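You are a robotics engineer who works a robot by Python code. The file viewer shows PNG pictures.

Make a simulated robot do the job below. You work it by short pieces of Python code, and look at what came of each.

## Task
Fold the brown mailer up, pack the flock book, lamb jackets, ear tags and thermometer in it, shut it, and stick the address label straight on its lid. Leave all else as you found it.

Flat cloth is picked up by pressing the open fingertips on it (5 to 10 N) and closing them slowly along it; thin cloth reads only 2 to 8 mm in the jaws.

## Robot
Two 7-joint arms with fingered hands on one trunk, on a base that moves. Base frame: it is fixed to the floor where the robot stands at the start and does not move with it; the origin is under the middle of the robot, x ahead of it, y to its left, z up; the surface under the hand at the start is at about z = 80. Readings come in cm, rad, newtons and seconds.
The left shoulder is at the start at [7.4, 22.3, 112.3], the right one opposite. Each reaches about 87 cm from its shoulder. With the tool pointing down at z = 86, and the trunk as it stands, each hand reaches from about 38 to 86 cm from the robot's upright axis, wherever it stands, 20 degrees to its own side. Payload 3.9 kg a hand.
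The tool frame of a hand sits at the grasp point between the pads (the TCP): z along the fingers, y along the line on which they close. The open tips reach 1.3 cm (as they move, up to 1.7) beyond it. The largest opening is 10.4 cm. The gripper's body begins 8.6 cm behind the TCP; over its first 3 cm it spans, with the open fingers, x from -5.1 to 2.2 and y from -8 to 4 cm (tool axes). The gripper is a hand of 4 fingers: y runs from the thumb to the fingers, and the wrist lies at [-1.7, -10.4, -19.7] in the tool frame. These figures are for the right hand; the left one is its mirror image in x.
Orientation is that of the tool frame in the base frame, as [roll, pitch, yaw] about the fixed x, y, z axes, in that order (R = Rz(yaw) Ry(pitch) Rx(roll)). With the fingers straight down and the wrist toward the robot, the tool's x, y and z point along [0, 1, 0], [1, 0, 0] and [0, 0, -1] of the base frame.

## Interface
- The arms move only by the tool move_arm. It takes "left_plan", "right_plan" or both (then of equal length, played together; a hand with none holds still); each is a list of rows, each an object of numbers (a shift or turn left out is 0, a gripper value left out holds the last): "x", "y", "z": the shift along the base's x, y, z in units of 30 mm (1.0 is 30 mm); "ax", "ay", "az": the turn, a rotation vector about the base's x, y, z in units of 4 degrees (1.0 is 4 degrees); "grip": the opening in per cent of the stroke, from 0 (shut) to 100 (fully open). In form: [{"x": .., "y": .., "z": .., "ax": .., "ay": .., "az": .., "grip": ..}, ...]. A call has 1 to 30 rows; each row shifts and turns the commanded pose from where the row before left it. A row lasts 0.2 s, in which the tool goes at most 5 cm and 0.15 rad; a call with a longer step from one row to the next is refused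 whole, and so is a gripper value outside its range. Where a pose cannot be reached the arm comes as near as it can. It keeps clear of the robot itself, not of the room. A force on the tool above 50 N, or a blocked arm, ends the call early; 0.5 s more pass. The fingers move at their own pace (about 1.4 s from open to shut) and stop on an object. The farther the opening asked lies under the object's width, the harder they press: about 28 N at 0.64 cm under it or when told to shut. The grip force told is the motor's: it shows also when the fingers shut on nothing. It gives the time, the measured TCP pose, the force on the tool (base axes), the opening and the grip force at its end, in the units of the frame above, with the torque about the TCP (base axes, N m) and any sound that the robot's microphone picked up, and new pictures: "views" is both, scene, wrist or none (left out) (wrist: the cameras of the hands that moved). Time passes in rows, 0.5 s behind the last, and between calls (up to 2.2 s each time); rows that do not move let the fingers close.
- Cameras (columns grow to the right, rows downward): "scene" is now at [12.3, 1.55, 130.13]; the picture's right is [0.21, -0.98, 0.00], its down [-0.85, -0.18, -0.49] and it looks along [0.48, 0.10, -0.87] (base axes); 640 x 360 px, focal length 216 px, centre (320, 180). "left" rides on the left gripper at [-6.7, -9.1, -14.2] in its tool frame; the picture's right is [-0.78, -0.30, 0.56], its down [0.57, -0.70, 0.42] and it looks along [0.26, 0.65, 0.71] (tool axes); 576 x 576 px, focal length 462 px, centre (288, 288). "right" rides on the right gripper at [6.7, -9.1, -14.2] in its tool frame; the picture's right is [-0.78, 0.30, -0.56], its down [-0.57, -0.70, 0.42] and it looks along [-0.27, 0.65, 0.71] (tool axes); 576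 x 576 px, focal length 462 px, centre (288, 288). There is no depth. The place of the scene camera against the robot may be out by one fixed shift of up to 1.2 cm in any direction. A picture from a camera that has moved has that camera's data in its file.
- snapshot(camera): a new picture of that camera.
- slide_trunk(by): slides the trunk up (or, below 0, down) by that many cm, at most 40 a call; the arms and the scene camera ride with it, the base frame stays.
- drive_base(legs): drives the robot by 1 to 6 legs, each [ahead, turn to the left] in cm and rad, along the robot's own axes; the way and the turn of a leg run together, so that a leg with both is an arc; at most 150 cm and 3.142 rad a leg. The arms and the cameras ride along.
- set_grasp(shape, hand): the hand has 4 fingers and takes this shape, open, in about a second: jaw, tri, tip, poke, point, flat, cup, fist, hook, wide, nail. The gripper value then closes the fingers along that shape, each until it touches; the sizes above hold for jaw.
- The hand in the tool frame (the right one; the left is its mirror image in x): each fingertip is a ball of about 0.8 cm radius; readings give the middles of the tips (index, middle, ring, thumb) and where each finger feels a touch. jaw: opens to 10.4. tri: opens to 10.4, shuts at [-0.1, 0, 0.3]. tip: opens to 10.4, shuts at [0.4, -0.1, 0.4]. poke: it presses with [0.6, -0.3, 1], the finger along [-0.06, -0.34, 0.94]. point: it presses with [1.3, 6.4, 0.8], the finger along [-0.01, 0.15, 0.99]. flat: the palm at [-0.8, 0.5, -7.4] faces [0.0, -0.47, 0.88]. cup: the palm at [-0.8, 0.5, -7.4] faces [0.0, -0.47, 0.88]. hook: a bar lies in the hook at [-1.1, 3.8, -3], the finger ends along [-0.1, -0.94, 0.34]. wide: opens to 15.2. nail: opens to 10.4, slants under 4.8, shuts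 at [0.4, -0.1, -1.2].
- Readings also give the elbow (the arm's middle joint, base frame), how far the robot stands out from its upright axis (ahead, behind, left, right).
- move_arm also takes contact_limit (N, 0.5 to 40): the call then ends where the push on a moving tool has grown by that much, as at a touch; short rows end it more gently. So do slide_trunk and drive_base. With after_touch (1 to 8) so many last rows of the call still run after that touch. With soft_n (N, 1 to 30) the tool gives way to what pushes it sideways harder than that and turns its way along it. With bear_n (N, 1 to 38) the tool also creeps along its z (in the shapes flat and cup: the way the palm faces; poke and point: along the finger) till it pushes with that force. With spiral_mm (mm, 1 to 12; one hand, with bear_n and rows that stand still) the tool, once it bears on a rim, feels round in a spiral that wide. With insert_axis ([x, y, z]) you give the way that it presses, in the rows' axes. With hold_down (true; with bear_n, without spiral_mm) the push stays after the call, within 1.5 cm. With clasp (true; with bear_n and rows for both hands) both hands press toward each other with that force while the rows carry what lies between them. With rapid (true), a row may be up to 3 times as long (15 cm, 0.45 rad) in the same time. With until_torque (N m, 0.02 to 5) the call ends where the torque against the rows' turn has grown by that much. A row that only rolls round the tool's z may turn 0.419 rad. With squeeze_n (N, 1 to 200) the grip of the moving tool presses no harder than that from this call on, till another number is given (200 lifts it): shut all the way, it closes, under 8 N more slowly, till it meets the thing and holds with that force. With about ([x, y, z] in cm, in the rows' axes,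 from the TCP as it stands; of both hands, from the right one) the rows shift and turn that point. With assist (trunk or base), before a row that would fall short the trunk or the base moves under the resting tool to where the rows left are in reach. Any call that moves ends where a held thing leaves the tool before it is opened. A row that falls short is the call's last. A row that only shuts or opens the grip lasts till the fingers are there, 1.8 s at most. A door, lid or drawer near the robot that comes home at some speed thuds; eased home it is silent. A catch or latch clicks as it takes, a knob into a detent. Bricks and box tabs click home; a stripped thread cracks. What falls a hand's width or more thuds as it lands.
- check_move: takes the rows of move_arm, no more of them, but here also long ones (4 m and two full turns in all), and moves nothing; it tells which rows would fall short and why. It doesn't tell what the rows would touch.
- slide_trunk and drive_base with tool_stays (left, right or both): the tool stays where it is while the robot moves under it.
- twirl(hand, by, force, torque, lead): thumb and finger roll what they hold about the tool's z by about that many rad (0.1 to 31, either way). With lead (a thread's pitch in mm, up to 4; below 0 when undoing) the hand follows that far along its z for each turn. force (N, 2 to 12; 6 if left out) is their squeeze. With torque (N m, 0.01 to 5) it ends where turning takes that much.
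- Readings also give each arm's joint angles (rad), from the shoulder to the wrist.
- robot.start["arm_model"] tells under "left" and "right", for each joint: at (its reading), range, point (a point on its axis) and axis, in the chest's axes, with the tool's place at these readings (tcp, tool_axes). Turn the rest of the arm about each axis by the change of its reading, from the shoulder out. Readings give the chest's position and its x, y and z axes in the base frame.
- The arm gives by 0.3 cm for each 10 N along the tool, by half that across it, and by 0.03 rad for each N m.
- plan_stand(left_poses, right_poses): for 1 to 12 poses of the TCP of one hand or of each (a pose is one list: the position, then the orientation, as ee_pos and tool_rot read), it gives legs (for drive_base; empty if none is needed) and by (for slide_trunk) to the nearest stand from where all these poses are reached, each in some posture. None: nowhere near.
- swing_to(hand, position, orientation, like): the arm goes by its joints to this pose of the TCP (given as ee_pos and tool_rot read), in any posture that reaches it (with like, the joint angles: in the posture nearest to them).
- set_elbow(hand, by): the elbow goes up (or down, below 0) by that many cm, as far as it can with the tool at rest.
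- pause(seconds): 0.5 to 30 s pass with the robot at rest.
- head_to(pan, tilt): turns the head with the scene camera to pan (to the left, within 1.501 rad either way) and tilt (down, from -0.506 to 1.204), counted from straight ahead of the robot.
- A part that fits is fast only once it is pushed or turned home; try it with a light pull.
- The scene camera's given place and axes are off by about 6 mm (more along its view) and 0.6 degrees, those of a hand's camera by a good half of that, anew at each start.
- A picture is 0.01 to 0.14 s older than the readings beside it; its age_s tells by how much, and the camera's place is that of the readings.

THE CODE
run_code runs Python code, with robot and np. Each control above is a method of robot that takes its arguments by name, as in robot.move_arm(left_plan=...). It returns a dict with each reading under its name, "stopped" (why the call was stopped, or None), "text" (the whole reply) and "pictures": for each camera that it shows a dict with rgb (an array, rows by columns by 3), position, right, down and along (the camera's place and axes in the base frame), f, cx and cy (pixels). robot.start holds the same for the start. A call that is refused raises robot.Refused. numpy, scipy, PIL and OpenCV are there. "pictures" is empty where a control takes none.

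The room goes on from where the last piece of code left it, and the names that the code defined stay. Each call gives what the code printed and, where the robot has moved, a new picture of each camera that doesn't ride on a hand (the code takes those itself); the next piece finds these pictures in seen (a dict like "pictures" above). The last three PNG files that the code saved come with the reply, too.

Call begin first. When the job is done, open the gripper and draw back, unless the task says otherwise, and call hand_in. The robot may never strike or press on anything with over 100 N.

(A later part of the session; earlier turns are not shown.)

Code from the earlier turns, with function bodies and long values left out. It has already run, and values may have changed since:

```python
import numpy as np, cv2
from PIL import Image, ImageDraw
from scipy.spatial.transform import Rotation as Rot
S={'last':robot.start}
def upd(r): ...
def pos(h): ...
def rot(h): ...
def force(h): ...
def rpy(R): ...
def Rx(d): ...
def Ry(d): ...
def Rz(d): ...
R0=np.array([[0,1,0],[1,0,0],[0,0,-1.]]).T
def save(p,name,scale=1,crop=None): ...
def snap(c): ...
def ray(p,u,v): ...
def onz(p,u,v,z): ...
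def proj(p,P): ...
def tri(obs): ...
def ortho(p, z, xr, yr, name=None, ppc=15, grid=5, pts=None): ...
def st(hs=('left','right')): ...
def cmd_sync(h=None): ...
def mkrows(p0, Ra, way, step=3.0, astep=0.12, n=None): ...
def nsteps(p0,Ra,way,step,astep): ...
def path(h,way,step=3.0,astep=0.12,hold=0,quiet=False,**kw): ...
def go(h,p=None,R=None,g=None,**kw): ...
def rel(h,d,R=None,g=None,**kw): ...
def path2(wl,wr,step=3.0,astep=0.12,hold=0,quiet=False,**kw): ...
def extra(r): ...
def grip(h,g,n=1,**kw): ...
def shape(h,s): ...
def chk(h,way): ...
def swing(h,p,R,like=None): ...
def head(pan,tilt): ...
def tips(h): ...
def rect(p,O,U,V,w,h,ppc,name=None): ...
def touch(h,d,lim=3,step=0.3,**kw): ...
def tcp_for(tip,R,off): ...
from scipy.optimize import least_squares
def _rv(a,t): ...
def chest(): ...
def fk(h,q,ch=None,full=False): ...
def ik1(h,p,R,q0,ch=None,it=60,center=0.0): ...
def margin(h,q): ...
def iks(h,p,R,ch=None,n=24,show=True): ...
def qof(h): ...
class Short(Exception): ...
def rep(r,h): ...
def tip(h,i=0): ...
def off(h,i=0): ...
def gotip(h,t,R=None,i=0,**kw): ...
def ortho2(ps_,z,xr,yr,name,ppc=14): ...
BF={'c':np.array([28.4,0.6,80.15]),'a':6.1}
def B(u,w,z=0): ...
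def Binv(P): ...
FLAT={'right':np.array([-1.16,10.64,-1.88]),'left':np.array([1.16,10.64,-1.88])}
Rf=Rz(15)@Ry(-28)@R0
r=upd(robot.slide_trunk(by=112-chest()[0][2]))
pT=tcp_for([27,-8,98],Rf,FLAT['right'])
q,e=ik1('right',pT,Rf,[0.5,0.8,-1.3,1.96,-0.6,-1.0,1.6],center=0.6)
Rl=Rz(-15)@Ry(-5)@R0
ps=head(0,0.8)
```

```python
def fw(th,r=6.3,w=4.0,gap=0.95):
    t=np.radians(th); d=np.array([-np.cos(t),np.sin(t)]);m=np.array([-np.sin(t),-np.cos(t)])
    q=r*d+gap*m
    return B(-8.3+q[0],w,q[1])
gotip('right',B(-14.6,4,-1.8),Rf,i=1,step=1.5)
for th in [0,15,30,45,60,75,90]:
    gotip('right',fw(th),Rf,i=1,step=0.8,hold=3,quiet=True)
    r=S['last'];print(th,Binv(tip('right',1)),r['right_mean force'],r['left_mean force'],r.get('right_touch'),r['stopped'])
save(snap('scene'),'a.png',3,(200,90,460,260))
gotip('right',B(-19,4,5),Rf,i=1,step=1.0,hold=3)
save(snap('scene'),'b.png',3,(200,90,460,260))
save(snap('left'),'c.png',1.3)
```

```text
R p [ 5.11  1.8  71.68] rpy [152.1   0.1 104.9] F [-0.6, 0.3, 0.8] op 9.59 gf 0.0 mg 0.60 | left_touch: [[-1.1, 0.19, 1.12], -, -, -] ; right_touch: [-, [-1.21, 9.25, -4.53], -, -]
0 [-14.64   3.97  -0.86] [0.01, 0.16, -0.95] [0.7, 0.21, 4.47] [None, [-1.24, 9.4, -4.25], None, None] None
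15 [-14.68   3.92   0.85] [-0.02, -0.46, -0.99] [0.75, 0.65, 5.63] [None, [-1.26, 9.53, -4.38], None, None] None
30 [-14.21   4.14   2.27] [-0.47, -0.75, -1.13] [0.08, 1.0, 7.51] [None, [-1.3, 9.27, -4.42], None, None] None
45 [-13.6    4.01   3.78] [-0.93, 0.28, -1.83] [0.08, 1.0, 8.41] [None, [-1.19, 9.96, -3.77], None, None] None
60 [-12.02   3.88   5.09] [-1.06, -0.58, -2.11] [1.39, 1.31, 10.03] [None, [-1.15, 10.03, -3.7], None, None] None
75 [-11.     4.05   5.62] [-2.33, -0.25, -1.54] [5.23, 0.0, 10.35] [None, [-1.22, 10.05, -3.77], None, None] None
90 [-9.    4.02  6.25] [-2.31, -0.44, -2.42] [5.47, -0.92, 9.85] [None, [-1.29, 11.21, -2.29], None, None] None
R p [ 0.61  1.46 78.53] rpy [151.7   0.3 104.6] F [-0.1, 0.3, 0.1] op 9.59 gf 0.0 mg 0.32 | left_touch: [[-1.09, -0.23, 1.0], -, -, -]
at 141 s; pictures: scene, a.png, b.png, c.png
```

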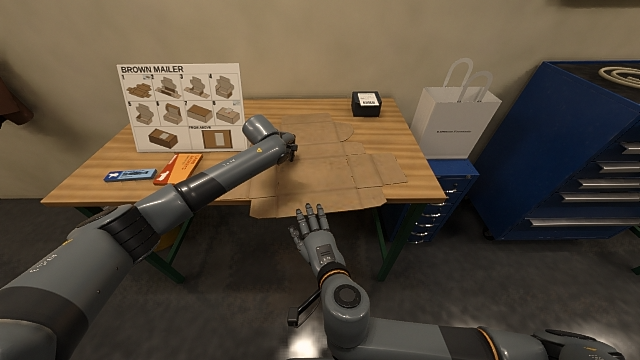

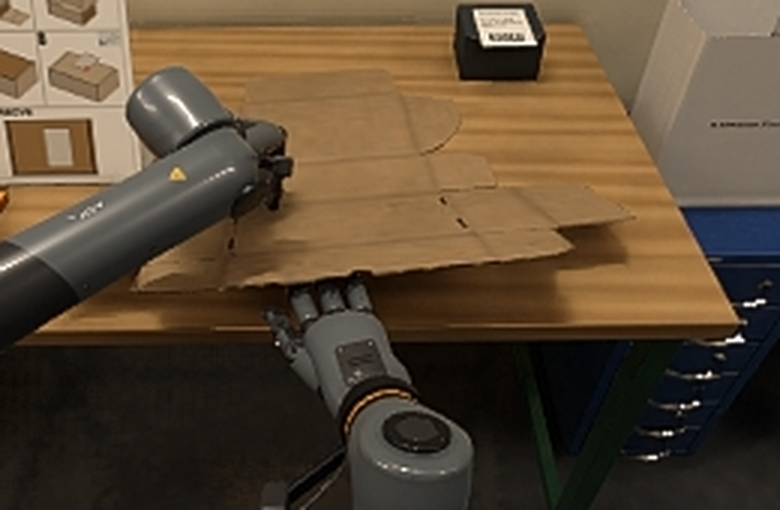

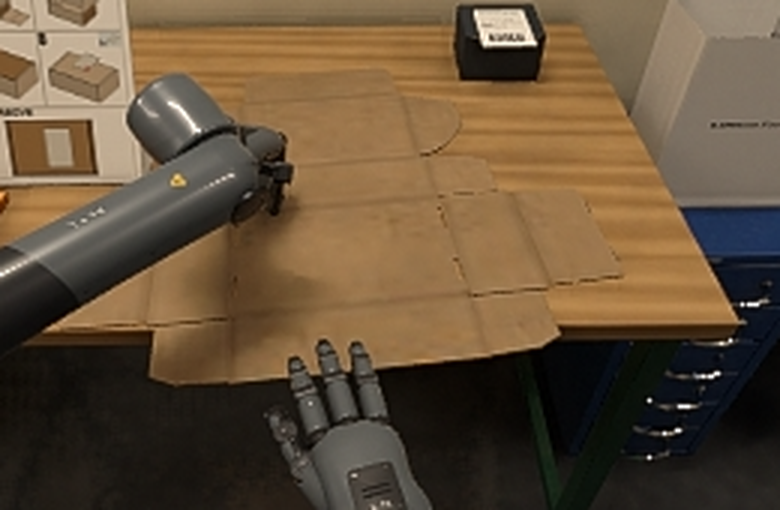

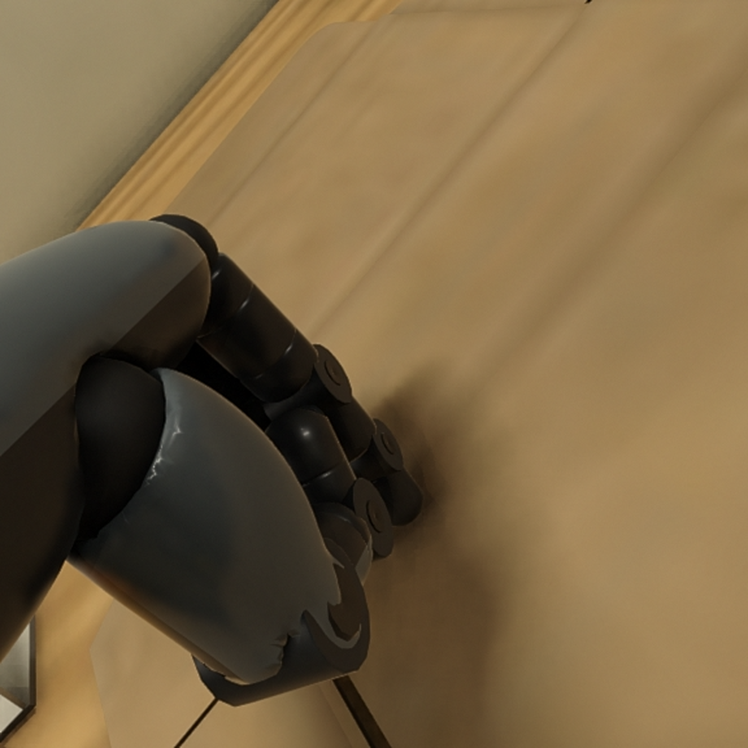

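```python
def orthoB(p,z,ur,wr,name=None,ppc=20,lines=None,grid=0):
    O=B(ur[1],wr[1],z); Rb=Rz(BF['a'])
    I=rect(p,O,-Rb[:,1],-Rb[:,0],(0,wr[1]-wr[0]),(0,ur[1]-ur[0]),ppc)
    d=ImageDraw.Draw(I,'RGBA')
    f=lambda u,w:((wr[1]-w)*ppc,(ur[1]-u)*ppc)
    if grid:
        for u in np.arange(np.ceil(ur[0]/grid)*grid,ur[1],grid): d.line([f(u,wr[0]),f(u,wr[1])],fill=(0,255,255,50)); d.text((2,f(u,0)[1]),'%g'%u,fill=(255,255,0,255))
        for w in np.arange(np.ceil(wr[0]/grid)*grid,wr[1],grid): d.line([f(ur[0],w),f(ur[1],w)],fill=(0,255,255,50)); d.text((f(0,w)[0],2),'%g'%w,fill=(255,255,0,255))
    for L in (lines or []): d.line([f(*q[:2]) for q in L],fill=(255,0,0,160))
    if name: I.save(name)
    return I
rel('left',[0,0,4])
go('left',[22,14,100],Rz(-15)@Ry(5)@R0)
pl2=snap('left')
orthoB(pl2,0.15,(-18,30),(-32,32),'a.png',ppc=18,grid=5)
orthoB(snap('scene'),0.15,(-18,42),(-32,32),'b.png',ppc=14,grid=5)
```

```text
L p [33.57  9.86 85.26] rpy [174.8  -0.1  75.2] F [0.3, 0.8, 0.6] op 0.0 gf 0.0 mg 0.99 | 
L p [ 22.08  14.18 100.19] rpy [-175.4   -0.2   75.1] F [-0.1, -0.2, -0.4] op 0.0 gf 0.1 mg 0.48 |
at 144 s; pictures: scene, a.png, b.png
```

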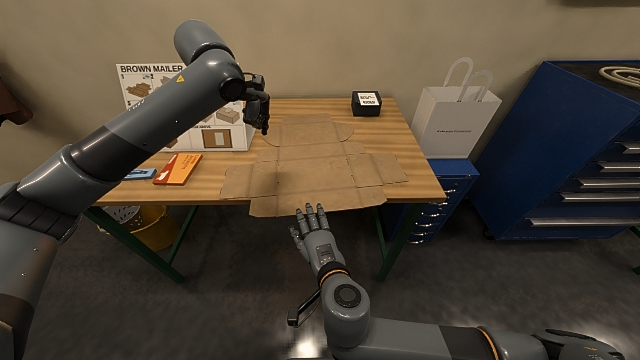

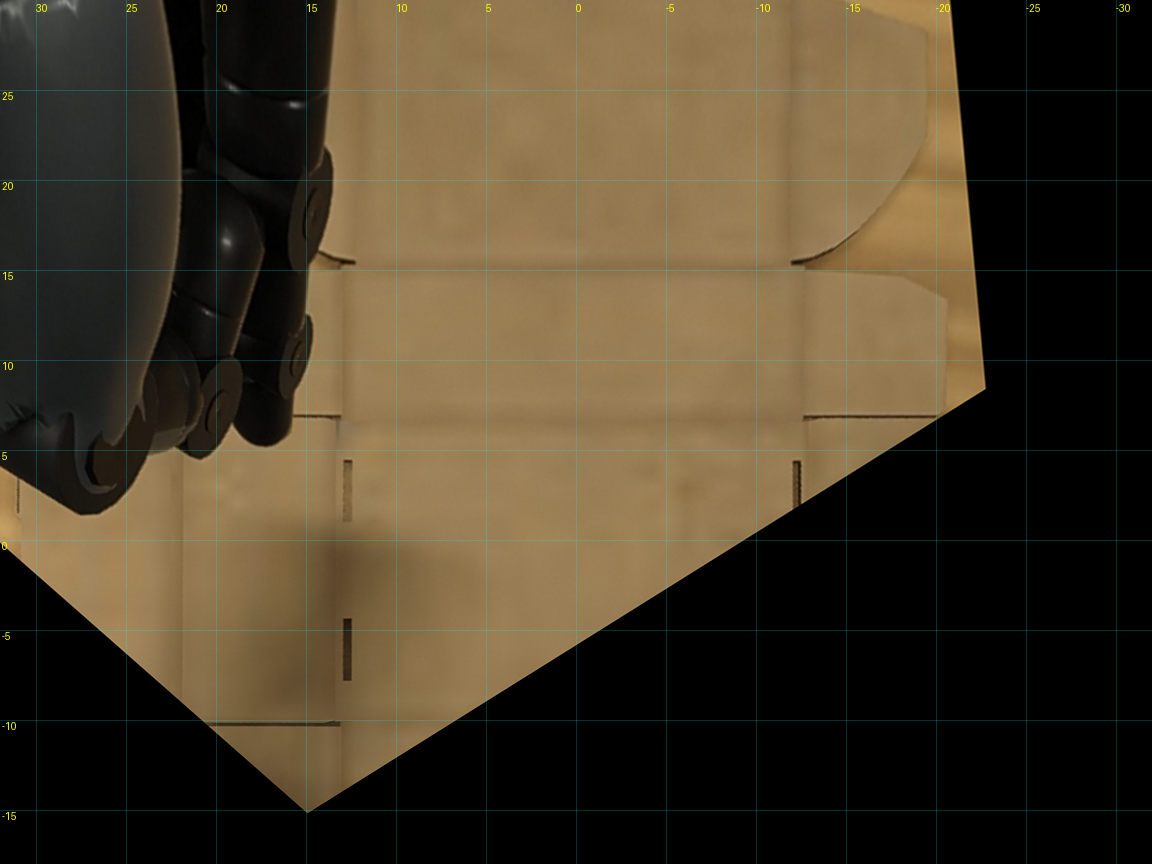

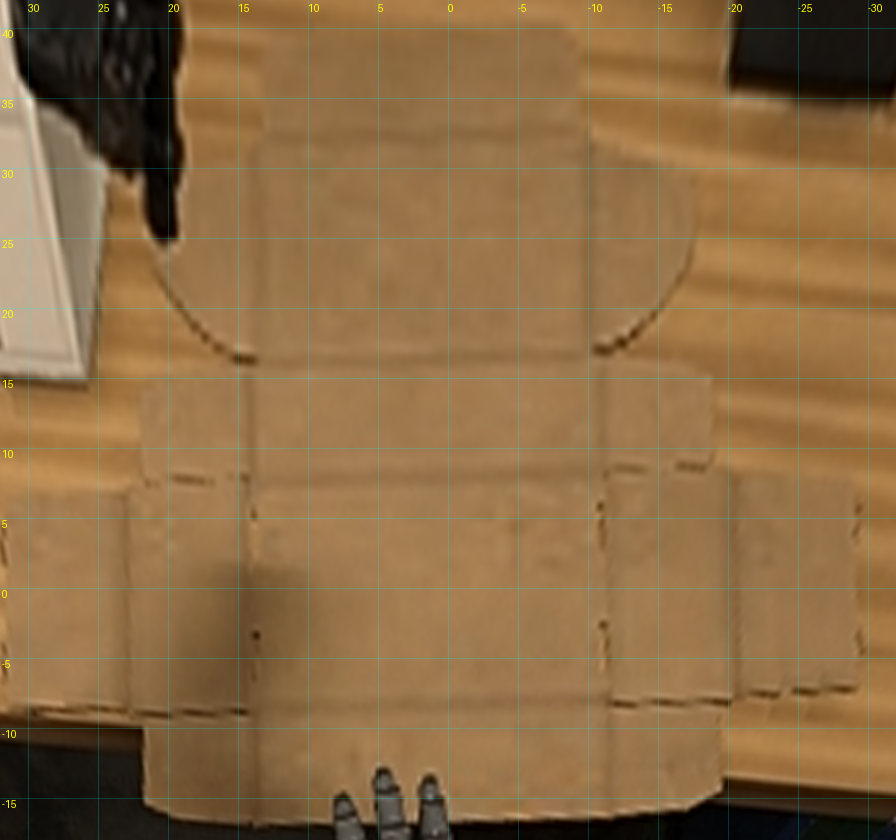

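```python
BF['c']=B(-1.65,0.2,0)
def fw(th,r=6.5,w=5.0,gap=0.95):
    t=np.radians(th); d=np.array([-np.cos(t),np.sin(t)]);m=np.array([-np.sin(t),-np.cos(t)])
    q=r*d+gap*m
    return B(-8.45+q[0],w,q[1])
gotip('right',B(-19.5,5,4),Rf,i=1);gotip('right',B(-19.5,5,-2.2),Rf,i=1)
Rl=Rz(-40)@Ry(0)@R0
gotip('left',B(-1.5,6.5,8),Rl); gotip('left',B(-1.5,6.5,2.0),Rl)
touch('left',[0,0,-3],2); rel('left',[0,0,-0.6],hold=2)
print(Binv(tip('left')))
gotip('right',B(-14.9,5,-2.2),Rf,i=1,step=1.5)
for th in [0,15,30,45,60]:
    gotip('right',fw(th),Rf,i=1,step=0.8,hold=3,quiet=True)
    r=S['last'];print(th,Binv(tip('right',1)),r['right_mean force'],r['left_mean force'],Binv(tip('left')),r.get('right_touch'),r['stopped'])
save(snap('scene'),'a.png',3,(200,90,460,260))
save(snap('right'),'c.png',1.3)
```

```text
R p [-1.75  2.35 77.55] rpy [151.9  -0.3 105.1] F [-0.2, 0.0, -0.6] op 9.59 gf 0.1 mg 0.33 | 
R p [-1.58  2.36 71.25] rpy [152.2   0.2 105.1] F [0.2, -0.5, 0.0] op 9.59 gf 0.0 mg 0.52 | 
L p [24.99  7.42 88.44] rpy [-179.7    0.5   49.9] F [0.2, 0.0, -0.2] op 0.0 gf 0.0 mg 0.81 | 
L p [24.78  7.63 82.48] rpy [179.9   0.1  49.8] F [-0.3, 0.1, -0.1] op 0.0 gf 0.1 mg 0.86 | 
L p [24.72  7.54 81.55] rpy [179.7   0.1  50. ] F [0.4, 0.2, 1.3] op 0.0 gf 0.0 mg 0.86 | left_touch: [[-1.13, 0.28, 1.17], -, -, -] ; stopped in row 6 (left hand): the force on the tool changed by as much as was asked; the commanded pose now lies on the row's line, as far along as the tool got
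L p [24.84  7.51 81.37] rpy [179.4  -0.1  49.8] F [0.5, -0.8, 9.5] op 0.0 gf 0.1 mg 0.87 | left_touch: [[-1.18, 0.18, 1.09], -, -, -]
[-1.69  6.63  0.84]
R p [ 2.79  2.9  71.14] rpy [152.2   0.2 105.1] F [0.4, -0.2, -0.1] op 9.59 gf 0.0 mg 0.60 | left_touch: [[-1.19, 0.17, 1.13], -, -, -]
0 [-14.95   4.99  -1.09] [-0.48, -0.87, -0.84] [1.04, -0.22, 8.17] [-1.65  6.59  0.97] [None, [-1.18, 9.92, -3.8], None, None] None
15 [-15.1    5.03   0.74] [-0.56, 0.21, -3.09] [1.42, -0.96, 8.18] [-1.63  6.57  0.97] [None, [-1.25, 10.1, -3.51], None, None] None
30 [-14.44   4.95   2.49] [-3.38, -0.06, -3.01] [2.23, -1.57, 7.42] [-2.16  7.14  1.15] [None, [-1.55, 10.97, -2.48], None, None] None
45 [-13.86   5.1    3.64] [-3.28, -0.97, -4.39] [2.05, -0.15, 8.88] [-2.3   7.36  1.63] [None, [-1.63, 11.4, -1.89], None, None] None
60 [-12.66   4.96   7.04] [-2.3, -0.74, -2.65] [0.88, 0.96, 8.12] [-1.88  6.8   1.03] [None, None, [-3.51, 10.44, -2.11], None] None
at 159 s; pictures: scene, a.png, c.png
```

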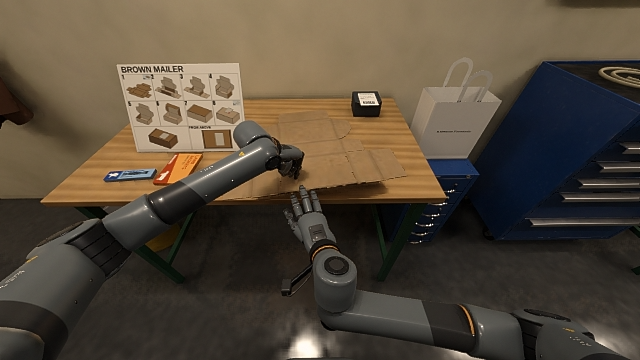

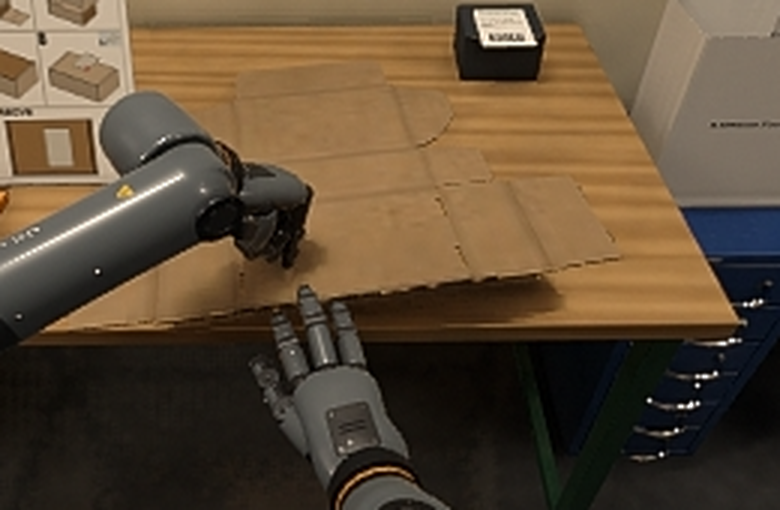

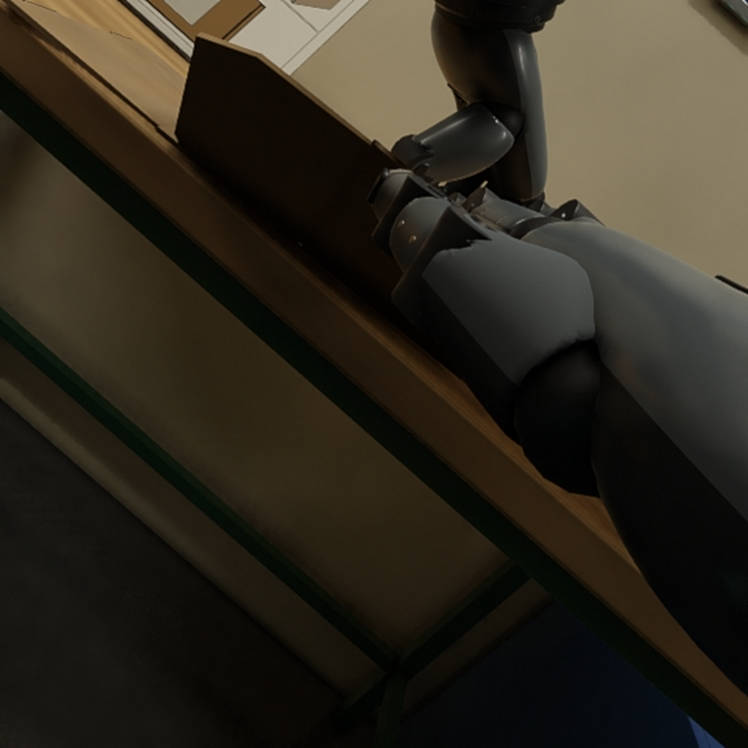

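```python
rel('right',[-7,-1,0],step=0.7,hold=2)
save(snap('scene'),'a.png',3,(200,90,460,260))
rel('left',[0,0,4])
go('left',[22,14,100],Rz(-15)@Ry(5)@R0)
pl2=snap('left')
orthoB(pl2,0.15,(-18,30),(-32,32),'b.png',ppc=16,grid=5)
save(snap('right'),'c.png',1.3)
```

```text
R p [-1.46  2.23 78.97] rpy [151.4   0.2 105.1] F [0.0, -0.5, -0.9] op 9.59 gf 0.0 mg 0.30 | left_touch: [[-1.13, 0.28, 1.09], -, -, -]
L p [24.63  7.37 84.99] rpy [179.9  -0.2  50. ] F [-0.2, 0.5, -0.6] op 0.0 gf 0.0 mg 0.82 | 
L p [22.09 14.21 99.76] rpy [-174.9    0.1   75. ] F [-0.1, 0.4, 0.0] op 0.0 gf 0.0 mg 0.48 |
at 166 s; pictures: scene, a.png, b.png, c.png
```

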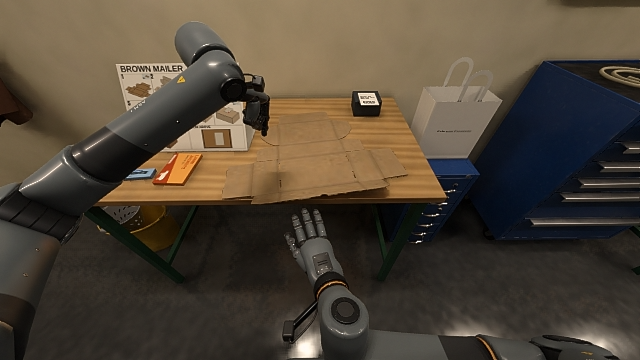

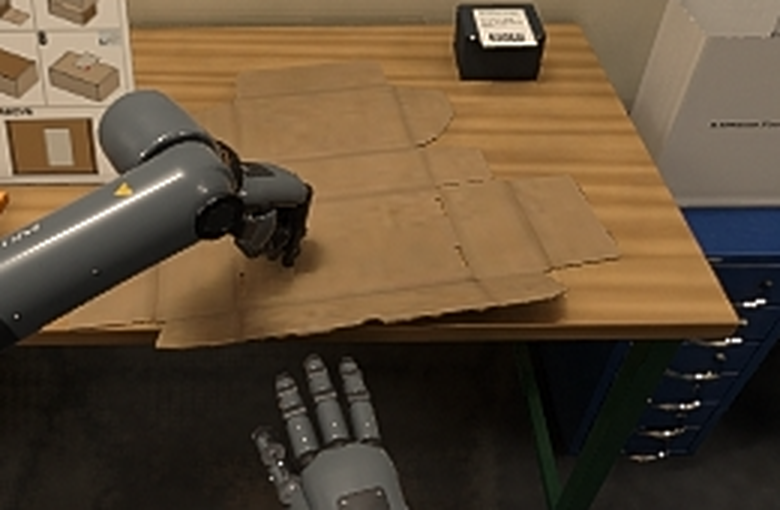

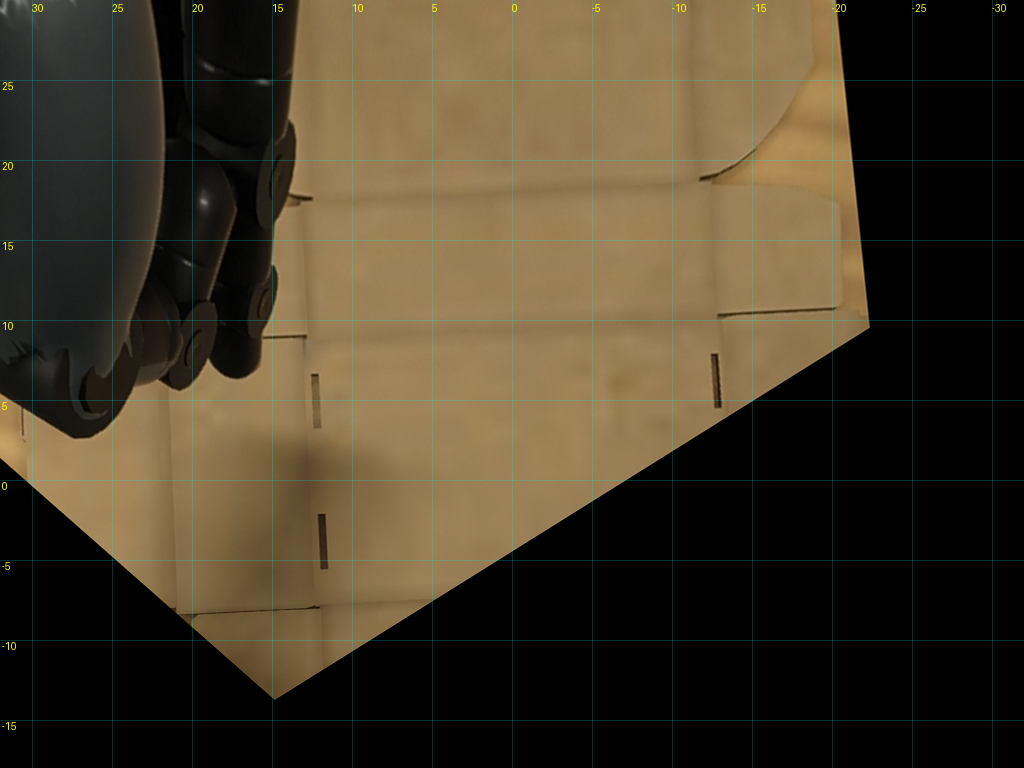

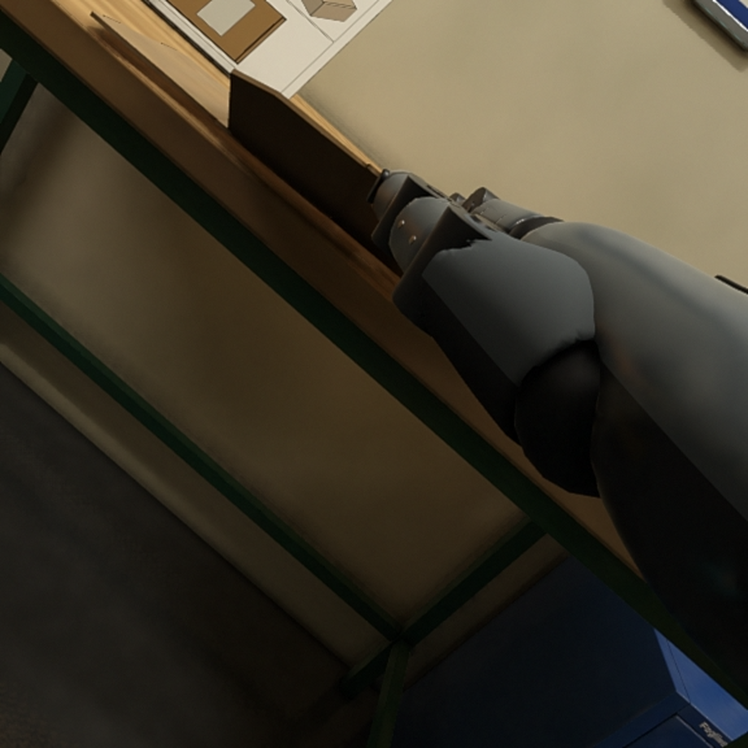

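```python
lib4 = r'''
ANG=dict(f=0,b=0,fl=0,fr=0,bl=0,br=0,l1=0,l2=0,l3=0,r1=0,r2=0,r3=0,lid=0,ll=0,lr=0,t=0)
DIM=dict(W=13.2,D=8.45,H=8.4,we=12.7,ear=7.8,so=8.5,strip=0.75,si=8.3,lid=16.3,wl=12.0,lf=7.6,tk=7.6)
def T4(R=None,t=(0,0,0)):
    M=np.eye(4)
    if R is not None: M[:3,:3]=R
    M[:3,3]=t;return M
def child(M,o,d,ang):
    # child frame: x away from the crease, y along it, z = inner normal
    d=np.array([d[0],d[1],0.]);z=np.array([0,0,1.]);y=np.cross(z,d)
    return M@T4(np.stack([d,y,z],1),(o[0],o[1],0))@T4(Ry(-ang))
def frames(A=None,bf=None):
    A={**ANG,**(A or {})};bf=bf or BF;g=DIM
    F={'base':T4(Rz(bf['a']),bf['c'])};b=F['base']
    F['f']=child(b,(-g['D'],0),(-1,0),A['f']);F['b']=child(b,(g['D'],0),(1,0),A['b'])
    F['fl']=child(F['f'],(0,-g['we']),(0,-1),A['fl']);F['fr']=child(F['f'],(0,g['we']),(0,1),A['fr'])
    F['bl']=child(F['b'],(0,g['we']),(0,1),A['bl']);F['br']=child(F['b'],(0,-g['we']),(0,-1),A['br'])
    for s,k in ((1,'l'),(-1,'r')):
        F[k+'1']=child(b,(0,s*g['W']),(0,s),A[k+'1'])
        F[k+'2']=child(F[k+'1'],(g['so'],0),(1,0),A[k+'2'])
        F[k+'3']=child(F[k+'2'],(g['strip'],0),(1,0),A[k+'3'])
    F['lid']=child(F['b'],(g['H'],0),(1,0),A['lid'])
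    F['ll']=child(F['lid'],(0,g['wl']),(0,1),A['ll']);F['lr']=child(F['lid'],(0,-g['wl']),(0,-1),A['lr'])
    F['t']=child(F['lid'],(g['lid'],0),(1,0),A['t'])
    return F
def polys():
    g=DIM;R_=lambda a,b:[(0,-b),(a,-b),(a,b),(0,b)]
    ear=lambda s:[(0,s*.2),(g['ear'],s*.2),(g['ear'],s*6.6),(5.5,s*7.9),(0,s*8.2)]
    lf=lambda s:[(0,s*.2),(2,s*.8),(4.3,s*2.5),(g['lf'],s*7),(g['lf'],s*13),(0,s*15.7)]
    P={'base':[(-g['D'],-g['W']),(g['D'],-g['W']),(g['D'],g['W']),(-g['D'],g['W'])],'f':R_(g['H'],g['we']),'b':R_(g['H'],g['we']),
       'fl':ear(1),'fr':ear(-1),'bl':ear(-1),'br':ear(1),'lid':R_(g['lid'],g['wl']),'ll':lf(-1),'lr':lf(1),
       't':[(0,-11.4),(5.8,-11.2),(g['tk'],-9.5),(g['tk'],9.5),(5.8,11.2),(0,11.4)]}
    for k in 'lr':
        P[k+'1']=R_(g['so'],8.45);P[k+'2']=R_(g['strip'],8.1);P[k+'3']=R_(g['si'],8.0)
    return P
def PT(k,x,y,z=0,A=None,bf=None): return (frames(A,bf)[k]@np.array([x,y,z,1.]))[:3]
def overlay(p,name=None,scale=1.5,crop=None,A=None,keys=None,pts=None):
    im=Image.fromarray(p['rgb'].astype(np.uint8))
    crop=crop or (0,0,im.width,im.height)
    im=im.crop(crop);im=im.resize((int(im.width*scale),int(im.height*scale)),Image.LANCZOS)
    d=ImageDraw.Draw(im,'RGBA');F=frames(A)
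    def dr(k,pl,col):
        W=np.array([(F[k]@np.array([x,y,0.1,1]))[:3] for x,y in pl+[pl[0]]])
        if ((W-p['position'])@p['along']).min()<1: return
        uv=(proj(p,W)-np.array(crop[:2]))*scale
        d.line([tuple(a) for a in uv],fill=col,width=1)
    for k,pl in polys().items():
        if keys is None or k in keys: dr(k,pl,(0,255,255,170))
    if keys is None or 'base' in keys:
        for s in (1,-1):
            for t in (1,-1): dr('base',[(t*2.7,s*12.25),(t*6.1,s*12.25),(t*6.1,s*12.75),(t*2.7,s*12.75)],(255,0,0,170))
    for q in (pts if pts is not None else []):
        u,v=(proj(p,q)-np.array(crop[:2]))*scale; d.ellipse([u-3,v-3,u+3,v+3],outline=(255,255,0,255))
    if name: im.save(name)
    return im
def fit(obs,free,apply=True):
    # obs: (picture,u,v,panel,x,y); free: names of angles or 'cx','cy','a'
    def unpack(x):
        A={};bf={'c':BF['c'].copy(),'a':BF['a']}
        for k,v in zip(free,x):
            if k=='cx': bf['c'][0]=v
            elif k=='cy': bf['c'][1]=v
            elif k=='a': bf['a']=v
            else: A[k]=v
        return A,bf
    def res(x):
        A,bf=unpack(x);F=frames(A,bf)
        return np.concatenate([proj(p,(F[k]@np.array([a,b,0.1,1]))[:3])-np.array([u,v]) for p,u,v,k,a,b in obs])
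    x0=[BF['c'][0] if k=='cx' else BF['c'][1] if k=='cy' else BF['a'] if k=='a' else ANG[k] for k in free]
    s=least_squares(res,x0);A,bf=unpack(s.x)
    print(dict(zip(free,np.round(s.x,1))),'res',np.round(s.fun,1))
    if apply: ANG.update(A);BF.update(bf)
'''
open('/workdir/lib4.py','w').write(lib4)
exec(lib4)
BF['c']=B(1.15,-0.35,0);BF['a']=9.1;ANG['f']=25
pr=snap('right');ps=snap('scene')
overlay(pl2,'a.png',1.4);overlay(pr,'b.png',1.4);overlay(ps,'c.png',4,(200,90,460,230))
```

```text
at 166 s; pictures: a.png, b.png, c.png
```

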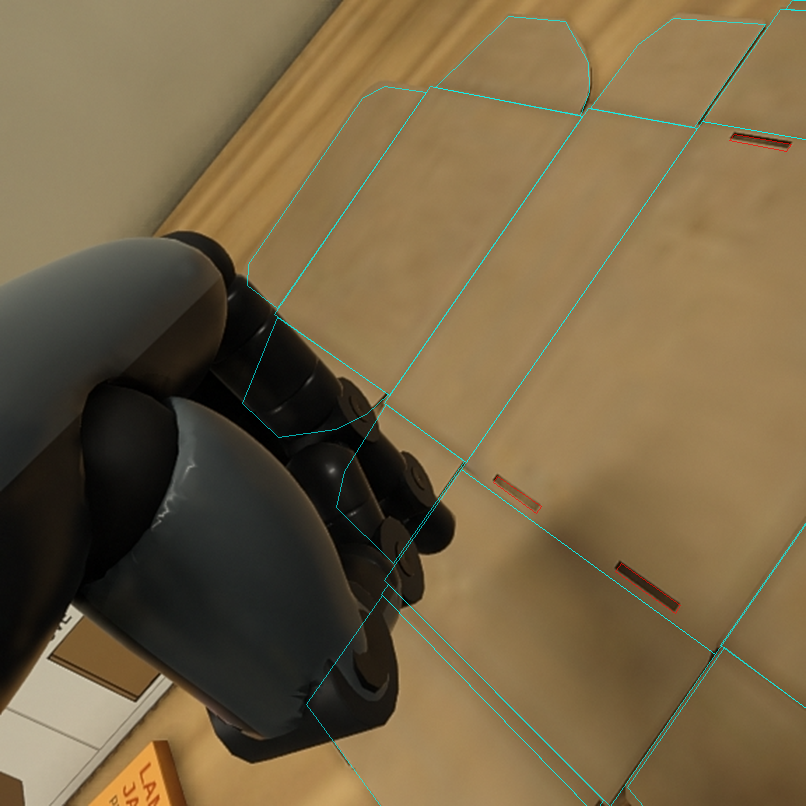

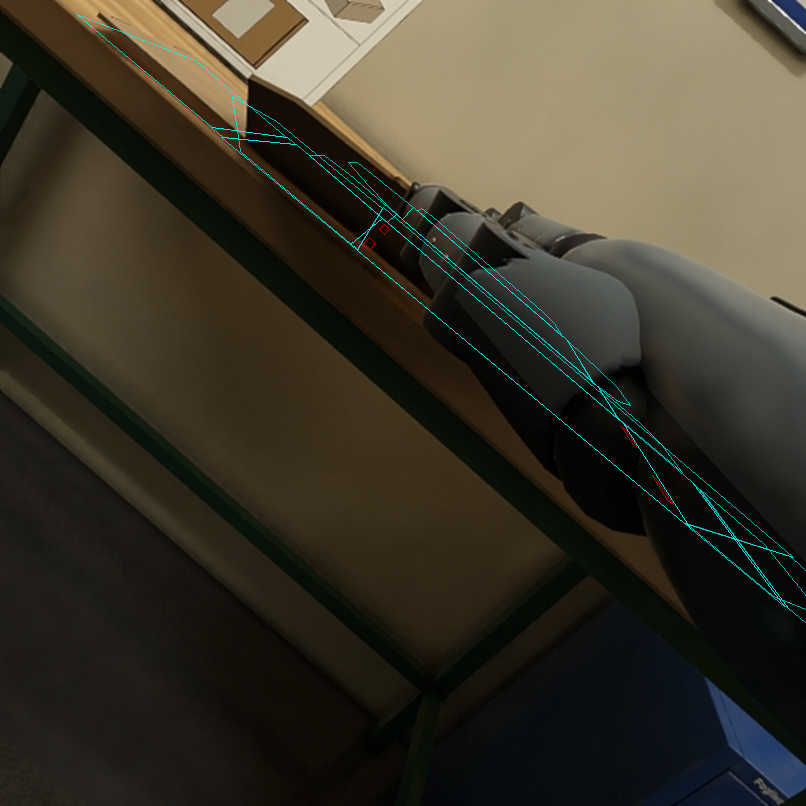

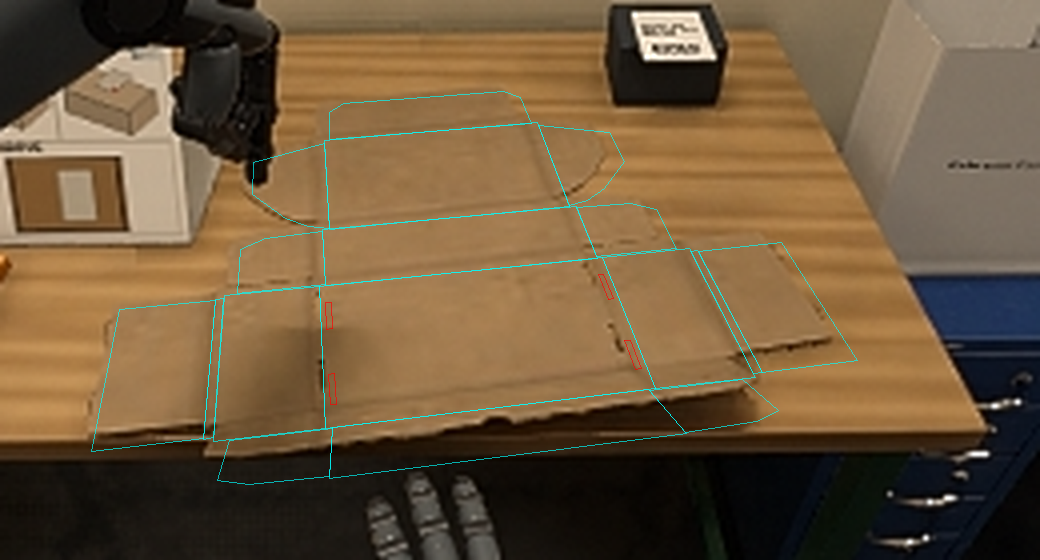

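```python
pts=list(tips('right'))+[tips('left')[0]]+[np.array([53.6,68.1,107.5]),np.array([38.9,68.1,81.86]),np.array([38.85,26.44,81.86]),np.array([16.3,-39.1,80]),np.array([65,-16.6,80]),np.array([65,-28.4,80])]
overlay(ps,'a.png',4,(100,50,400,280),keys=[],pts=pts)
overlay(ps,'b.png',4,(260,50,500,280),keys=[],pts=pts)
print(np.array(pts)); print(proj(ps,pts))
```

```text
[[  5.27   5.61  85.57]
 [  7.21   3.21  85.67]
 [  6.87   0.23  85.76]
 [  0.31   6.68  85.75]
 [ 21.9   13.52  99.55]
 [ 53.6   68.1  107.5 ]
 [ 38.9   68.1   81.86]
 [ 38.85  26.44  81.86]
 [ 16.3  -39.1   80.  ]
 [ 65.   -16.6   80.  ]
 [ 65.   -28.4   80.  ]]
[[298.19 220.9 ]
 [308.03 214.36]
 [319.52 215.27]
 [292.09 238.28]
 [268.6  136.33]
 [118.26  61.84]
 [138.38 149.72]
 [249.72 150.02]
 [448.19 200.94]
 [356.46 118.39]
 [381.95 118.43]]
at 166 s; pictures: a.png, b.png
```

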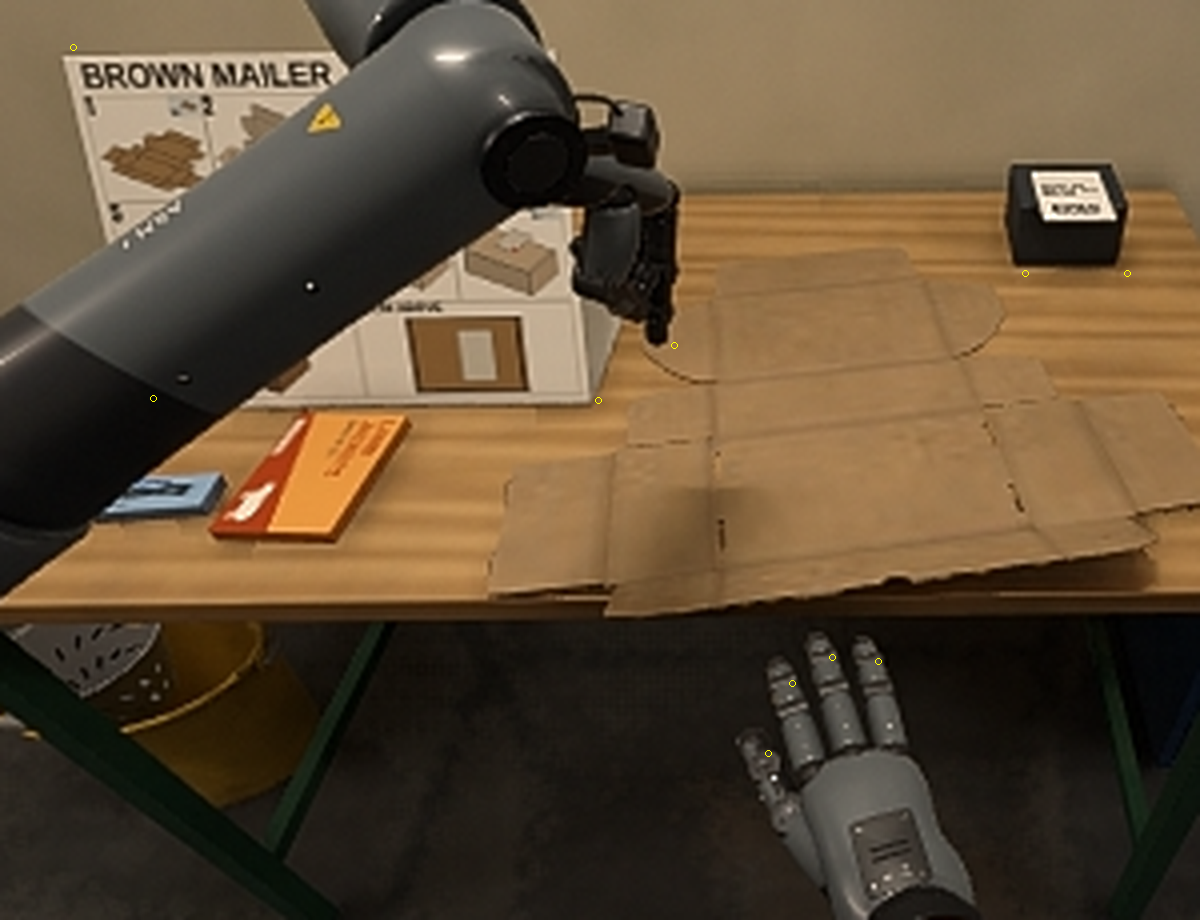

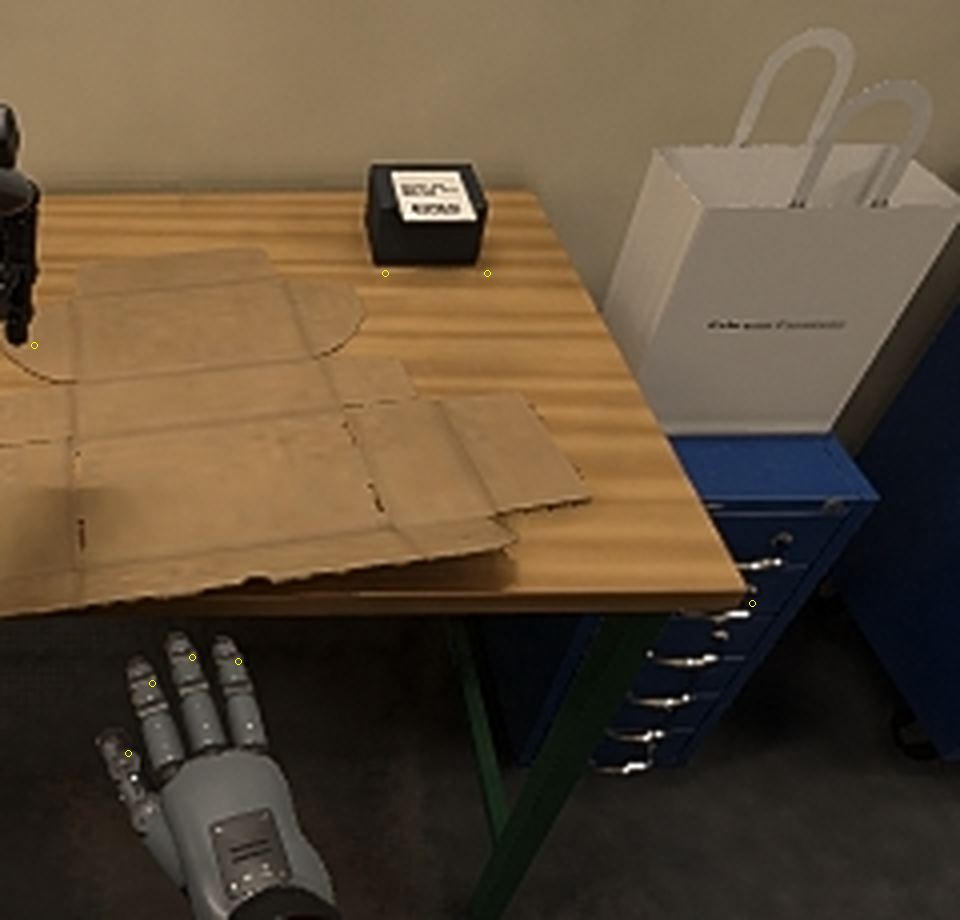

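```python
P3=np.array(pts[:5]+[[39.9,26.4,80.3],[16.3,-39.1,80],[65,-16.6,80],[65,-28.4,80]])
uv=np.array([[779,668],[818,643],[865,647],[751,742],[657,334],[590,403],[746+640,590],[1014,264],[1118,264]])/4+[100,50]
def corr(p,x):
    q=dict(p);A=np.stack([p['right'],p['down'],p['along']],1).astype(float)
    A2=A@Rot.from_rotvec(np.radians(x[3:])).as_matrix()
    q['position']=np.array(p['position'])+A@x[:3];q['right'],q['down'],q['along']=A2.T
    return q
s=least_squares(lambda x:np.r_[(proj(corr(ps,x),P3)-uv).ravel(),x[:3]/1.2*0.5,x[3:]/0.6*0.5],np.zeros(6));print(s.x,s.fun)
CC={'scene':s.x,'left':np.zeros(6),'right':np.zeros(6)}
def snap(c):
    r=robot.snapshot(camera=c); upd(r); return corr(r['pictures'][c],CC[c])
def head(pan,tilt):
    r=upd(robot.head_to(pan=float(pan),tilt=float(tilt))); return corr(r['pictures']['scene'],CC['scene'])
ps=snap('scene');overlay(ps,'c.png',4,(200,90,460,230))
```

```text
[0.9  1.21 0.52 0.3  0.06 0.57] [-0.23  0.85 -0.02  0.49 -0.18  0.27  0.49 -0.3  -0.26 -0.57  0.61 -0.71 -0.34 -0.53  0.28  0.33 -0.15  0.12  0.37  0.51  0.22  0.25  0.05  0.48]
at 166 s; pictures: c.png
```

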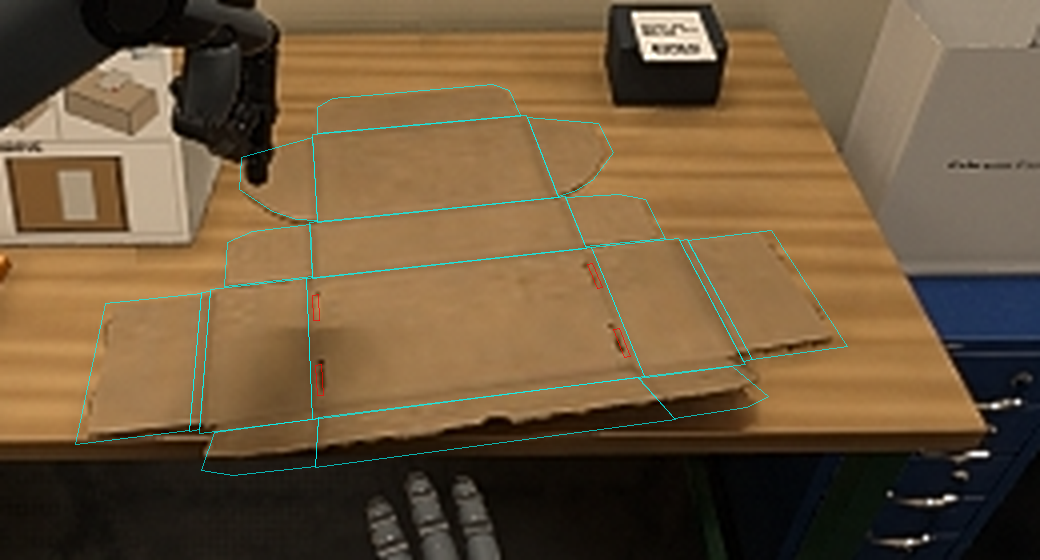

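```python
ANG['f']=33
shape('left','jaw'); grip('left',45)
Rl=Rz(-62)@R0
iks('left',B(-2.5,3.5,1.2),Rl)
go('left',B(-2.5,3.5,12),Rl); go('left',B(-2.5,3.5,2.6),Rl)
print(Binv(tips('left')))
touch('left',[0,0,-3],4)
for i in range(3):
    rel('left',[0,0,-0.3],hold=2); print(Binv(tips('left')).ravel())
    if force('left')[2]>17: break
save(snap('scene'),'a.png',3,(200,90,460,260))
```

```text
left jaw [[-1.23, 5.52, 0.39], [1.08, 5.68, 0.35], [3.49, 5.38, 0.23], [-0.01, -5.64, 0.2]] []
L p [22.15 14.25 99.79] rpy [-175.     0.1   75. ] F [0.1, 0.4, 0.4] op 4.61 gf 0.0 mg 0.48 | 
l [ 1.25  0.8  -1.35  1.49  1.58 -0.73 -0.2 ] m 1.02 elb [ -5.32  34.99 109.  ] wr [ 21.48  13.47 101.  ]
l [ 0.85  0.53 -0.72  1.46  1.14 -1.14 -0.31] m 0.86 elb [-8.45 31.72 97.4 ] wr [ 21.48  13.47 101.  ]
l [ 1.48  0.77 -1.85  1.16 -0.68  0.56  2.22] m 0.72 elb [ -3.99  32.9  113.64] wr [ 21.48  13.47 101.  ]
l [ 0.91  0.56 -0.7   1.07 -1.78  1.08  2.44] m 0.56 elb [-7.33 31.91 99.34] wr [ 21.48  13.47 101.  ]
l [ 2.    0.37 -2.55  1.16 -2.62 -0.52 -1.36] m 0.01 elb [ -3.63  18.85 124.04] wr [ 21.48  13.47 101.  ]
l [ 1.92 -0.4   2.42  1.09 -1.13 -1.18 -1.6 ] m 0.00 elb [ -8.17   3.42 114.94] wr [ 21.49  13.51 101.02]
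L p [24.72  3.39 92.09] rpy [-179.7   -0.3   27.8] F [0.3, -0.8, 0.7] op 4.67 gf 0.0 mg 0.77 | 
L p [24.86  3.39 82.75] rpy [179.7   0.1  28. ] F [-0.8, 0.3, -0.7] op 4.67 gf 0.0 mg 0.91 | 
[[-2.5   0.14  2.18]
 [-0.54  0.78  2.2 ]
 [ 1.53  1.48  2.51]
 [-3.59  6.47  2.28]]
L p [25.02  3.4  81.48] rpy [179.7   0.1  28. ] F [-0.2, 0.2, 0.5] op 4.72 gf 0.1 mg 0.93 | left_touch: [-, -, -, [-0.34, -3.72, 1.26]] ; stopped in row 6 (left hand): the force on the tool changed by as much as was asked; the commanded pose now lies on the row's line, as far along as the tool got
L p [25.    3.38 81.46] rpy [179.9   0.1  28. ] F [-1.4, -0.3, 5.3] op 4.74 gf 0.1 mg 0.93 | left_touch: [[-1.41, 3.13, 1.24], -, -, [-0.36, -3.74, 1.27]]
[-2.36  0.11  0.88 -0.4   0.75  0.91  1.67  1.45  1.21 -3.43  6.55  1.01]
L p [25.01  3.4  81.51] rpy [-179.9   -0.1   28. ] F [-0.7, -0.1, 11.0] op 4.65 gf 0.0 mg 0.93 | left_touch: [-, -, -, [-0.37, -3.66, 1.27]]
[-2.35  0.13  0.91 -0.39  0.77  0.95  1.68  1.47  1.26 -3.49  6.42  1.08]
L p [25.    3.38 81.44] rpy [179.8   0.   28.1] F [-1.7, -0.8, 13.4] op 4.76 gf 0.0 mg 0.93 | left_touch: [[-1.38, 3.21, 1.17], [1.1, 2.94, 1.09], -, [-0.44, -3.76, 1.2]]
[-2.36  0.11  0.86 -0.4   0.75  0.89  1.67  1.46  1.2  -3.42  6.6   1.14]
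at 175 s; pictures: scene, a.png
```

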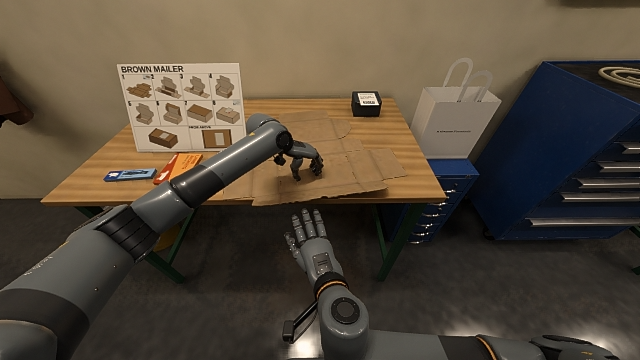

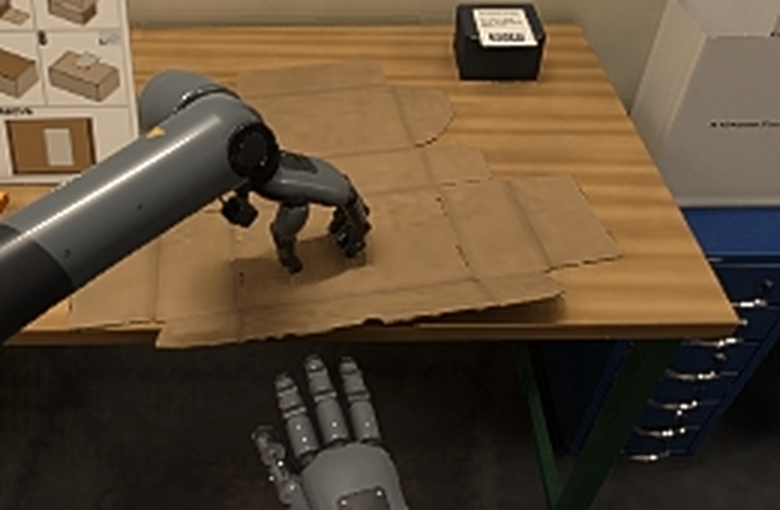

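```python
rel('left',[0,0,-0.4],hold=2)
Rf=Rz(12)@Ry(-25)@R0
def gof(h,t,R,o,**kw): return go(h,tcp_for(t,R,o),R,**kw)
gof('right',B(-19,3.5,1.8),Rf,FLAT['right'])
def log(tag,h='right',i=1):
    r=S['last'];o='left' if h=='right' else 'right'
    print(tag,Binv(tip(h,i)),r.get(h+'_mean force',r[h+'_contact_force']),r.get(o+'_mean force',r[o+'_contact_force']),[int(a is not None) for a in (r.get(h+'_touch') or [])],r['stopped'],[l for l in r['text'].split('\n') if 'sound' in l or 'heard' in l])
for th in [25,40,55,70,85,100]:
    gof('right',fw(th,r=5.8,w=3.5),Rf,FLAT['right'],step=0.8,hold=3,quiet=True); log(th)
ANG['f']=100
overlay(snap('scene'),'a.png',4,(200,90,460,260))
overlay(snap('left'),'b.png',1.3)
```

```text
L p [24.93  3.27 81.51] rpy [180.   -0.1  28.2] F [-2.7, 1.2, 20.8] op 4.75 gf 0.1 mg 0.93 | left_touch: [[-1.46, 3.23, 1.27], [0.96, 2.95, 1.33], -, [-0.42, -3.75, 1.34]]
R p [-0.15  0.3  75.74] rpy [154.9  -0.2 102.2] F [-1.2, -0.3, -0.9] op 9.59 gf 0.1 mg 0.36 | left_touch: [[-1.43, 3.29, 1.31], -, -, [-0.45, -3.7, 1.29]]
25 [-14.27   3.6    1.57] [0.03, 0.07, -0.12] [-2.51, 1.72, 20.48] [] None []
40 [-13.62   3.54   2.61] [-0.38, -0.41, -1.31] [-2.61, 2.2, 20.06] [0, 1, 0, 0] None []
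55 [-12.64   3.56   3.92] [-2.08, -1.02, -3.7] [-2.48, 2.4, 20.39] [0, 1, 0, 0] None []
70 [-11.3    3.51   5.73] [-3.32, -0.66, -3.31] [-2.05, 1.65, 20.01] [0, 1, 0, 0] None []
85 [-10.06   3.49   6.28] [-3.58, 0.06, -0.83] [-1.41, 1.33, 19.62] [0, 1, 0, 0] None []
100 [-8.54  3.7   5.99] [-3.12, -1.12, 1.39] [-2.1, 3.49, 19.77] [0, 1, 0, 0] None []
at 187 s; pictures: scene, a.png, b.png
```

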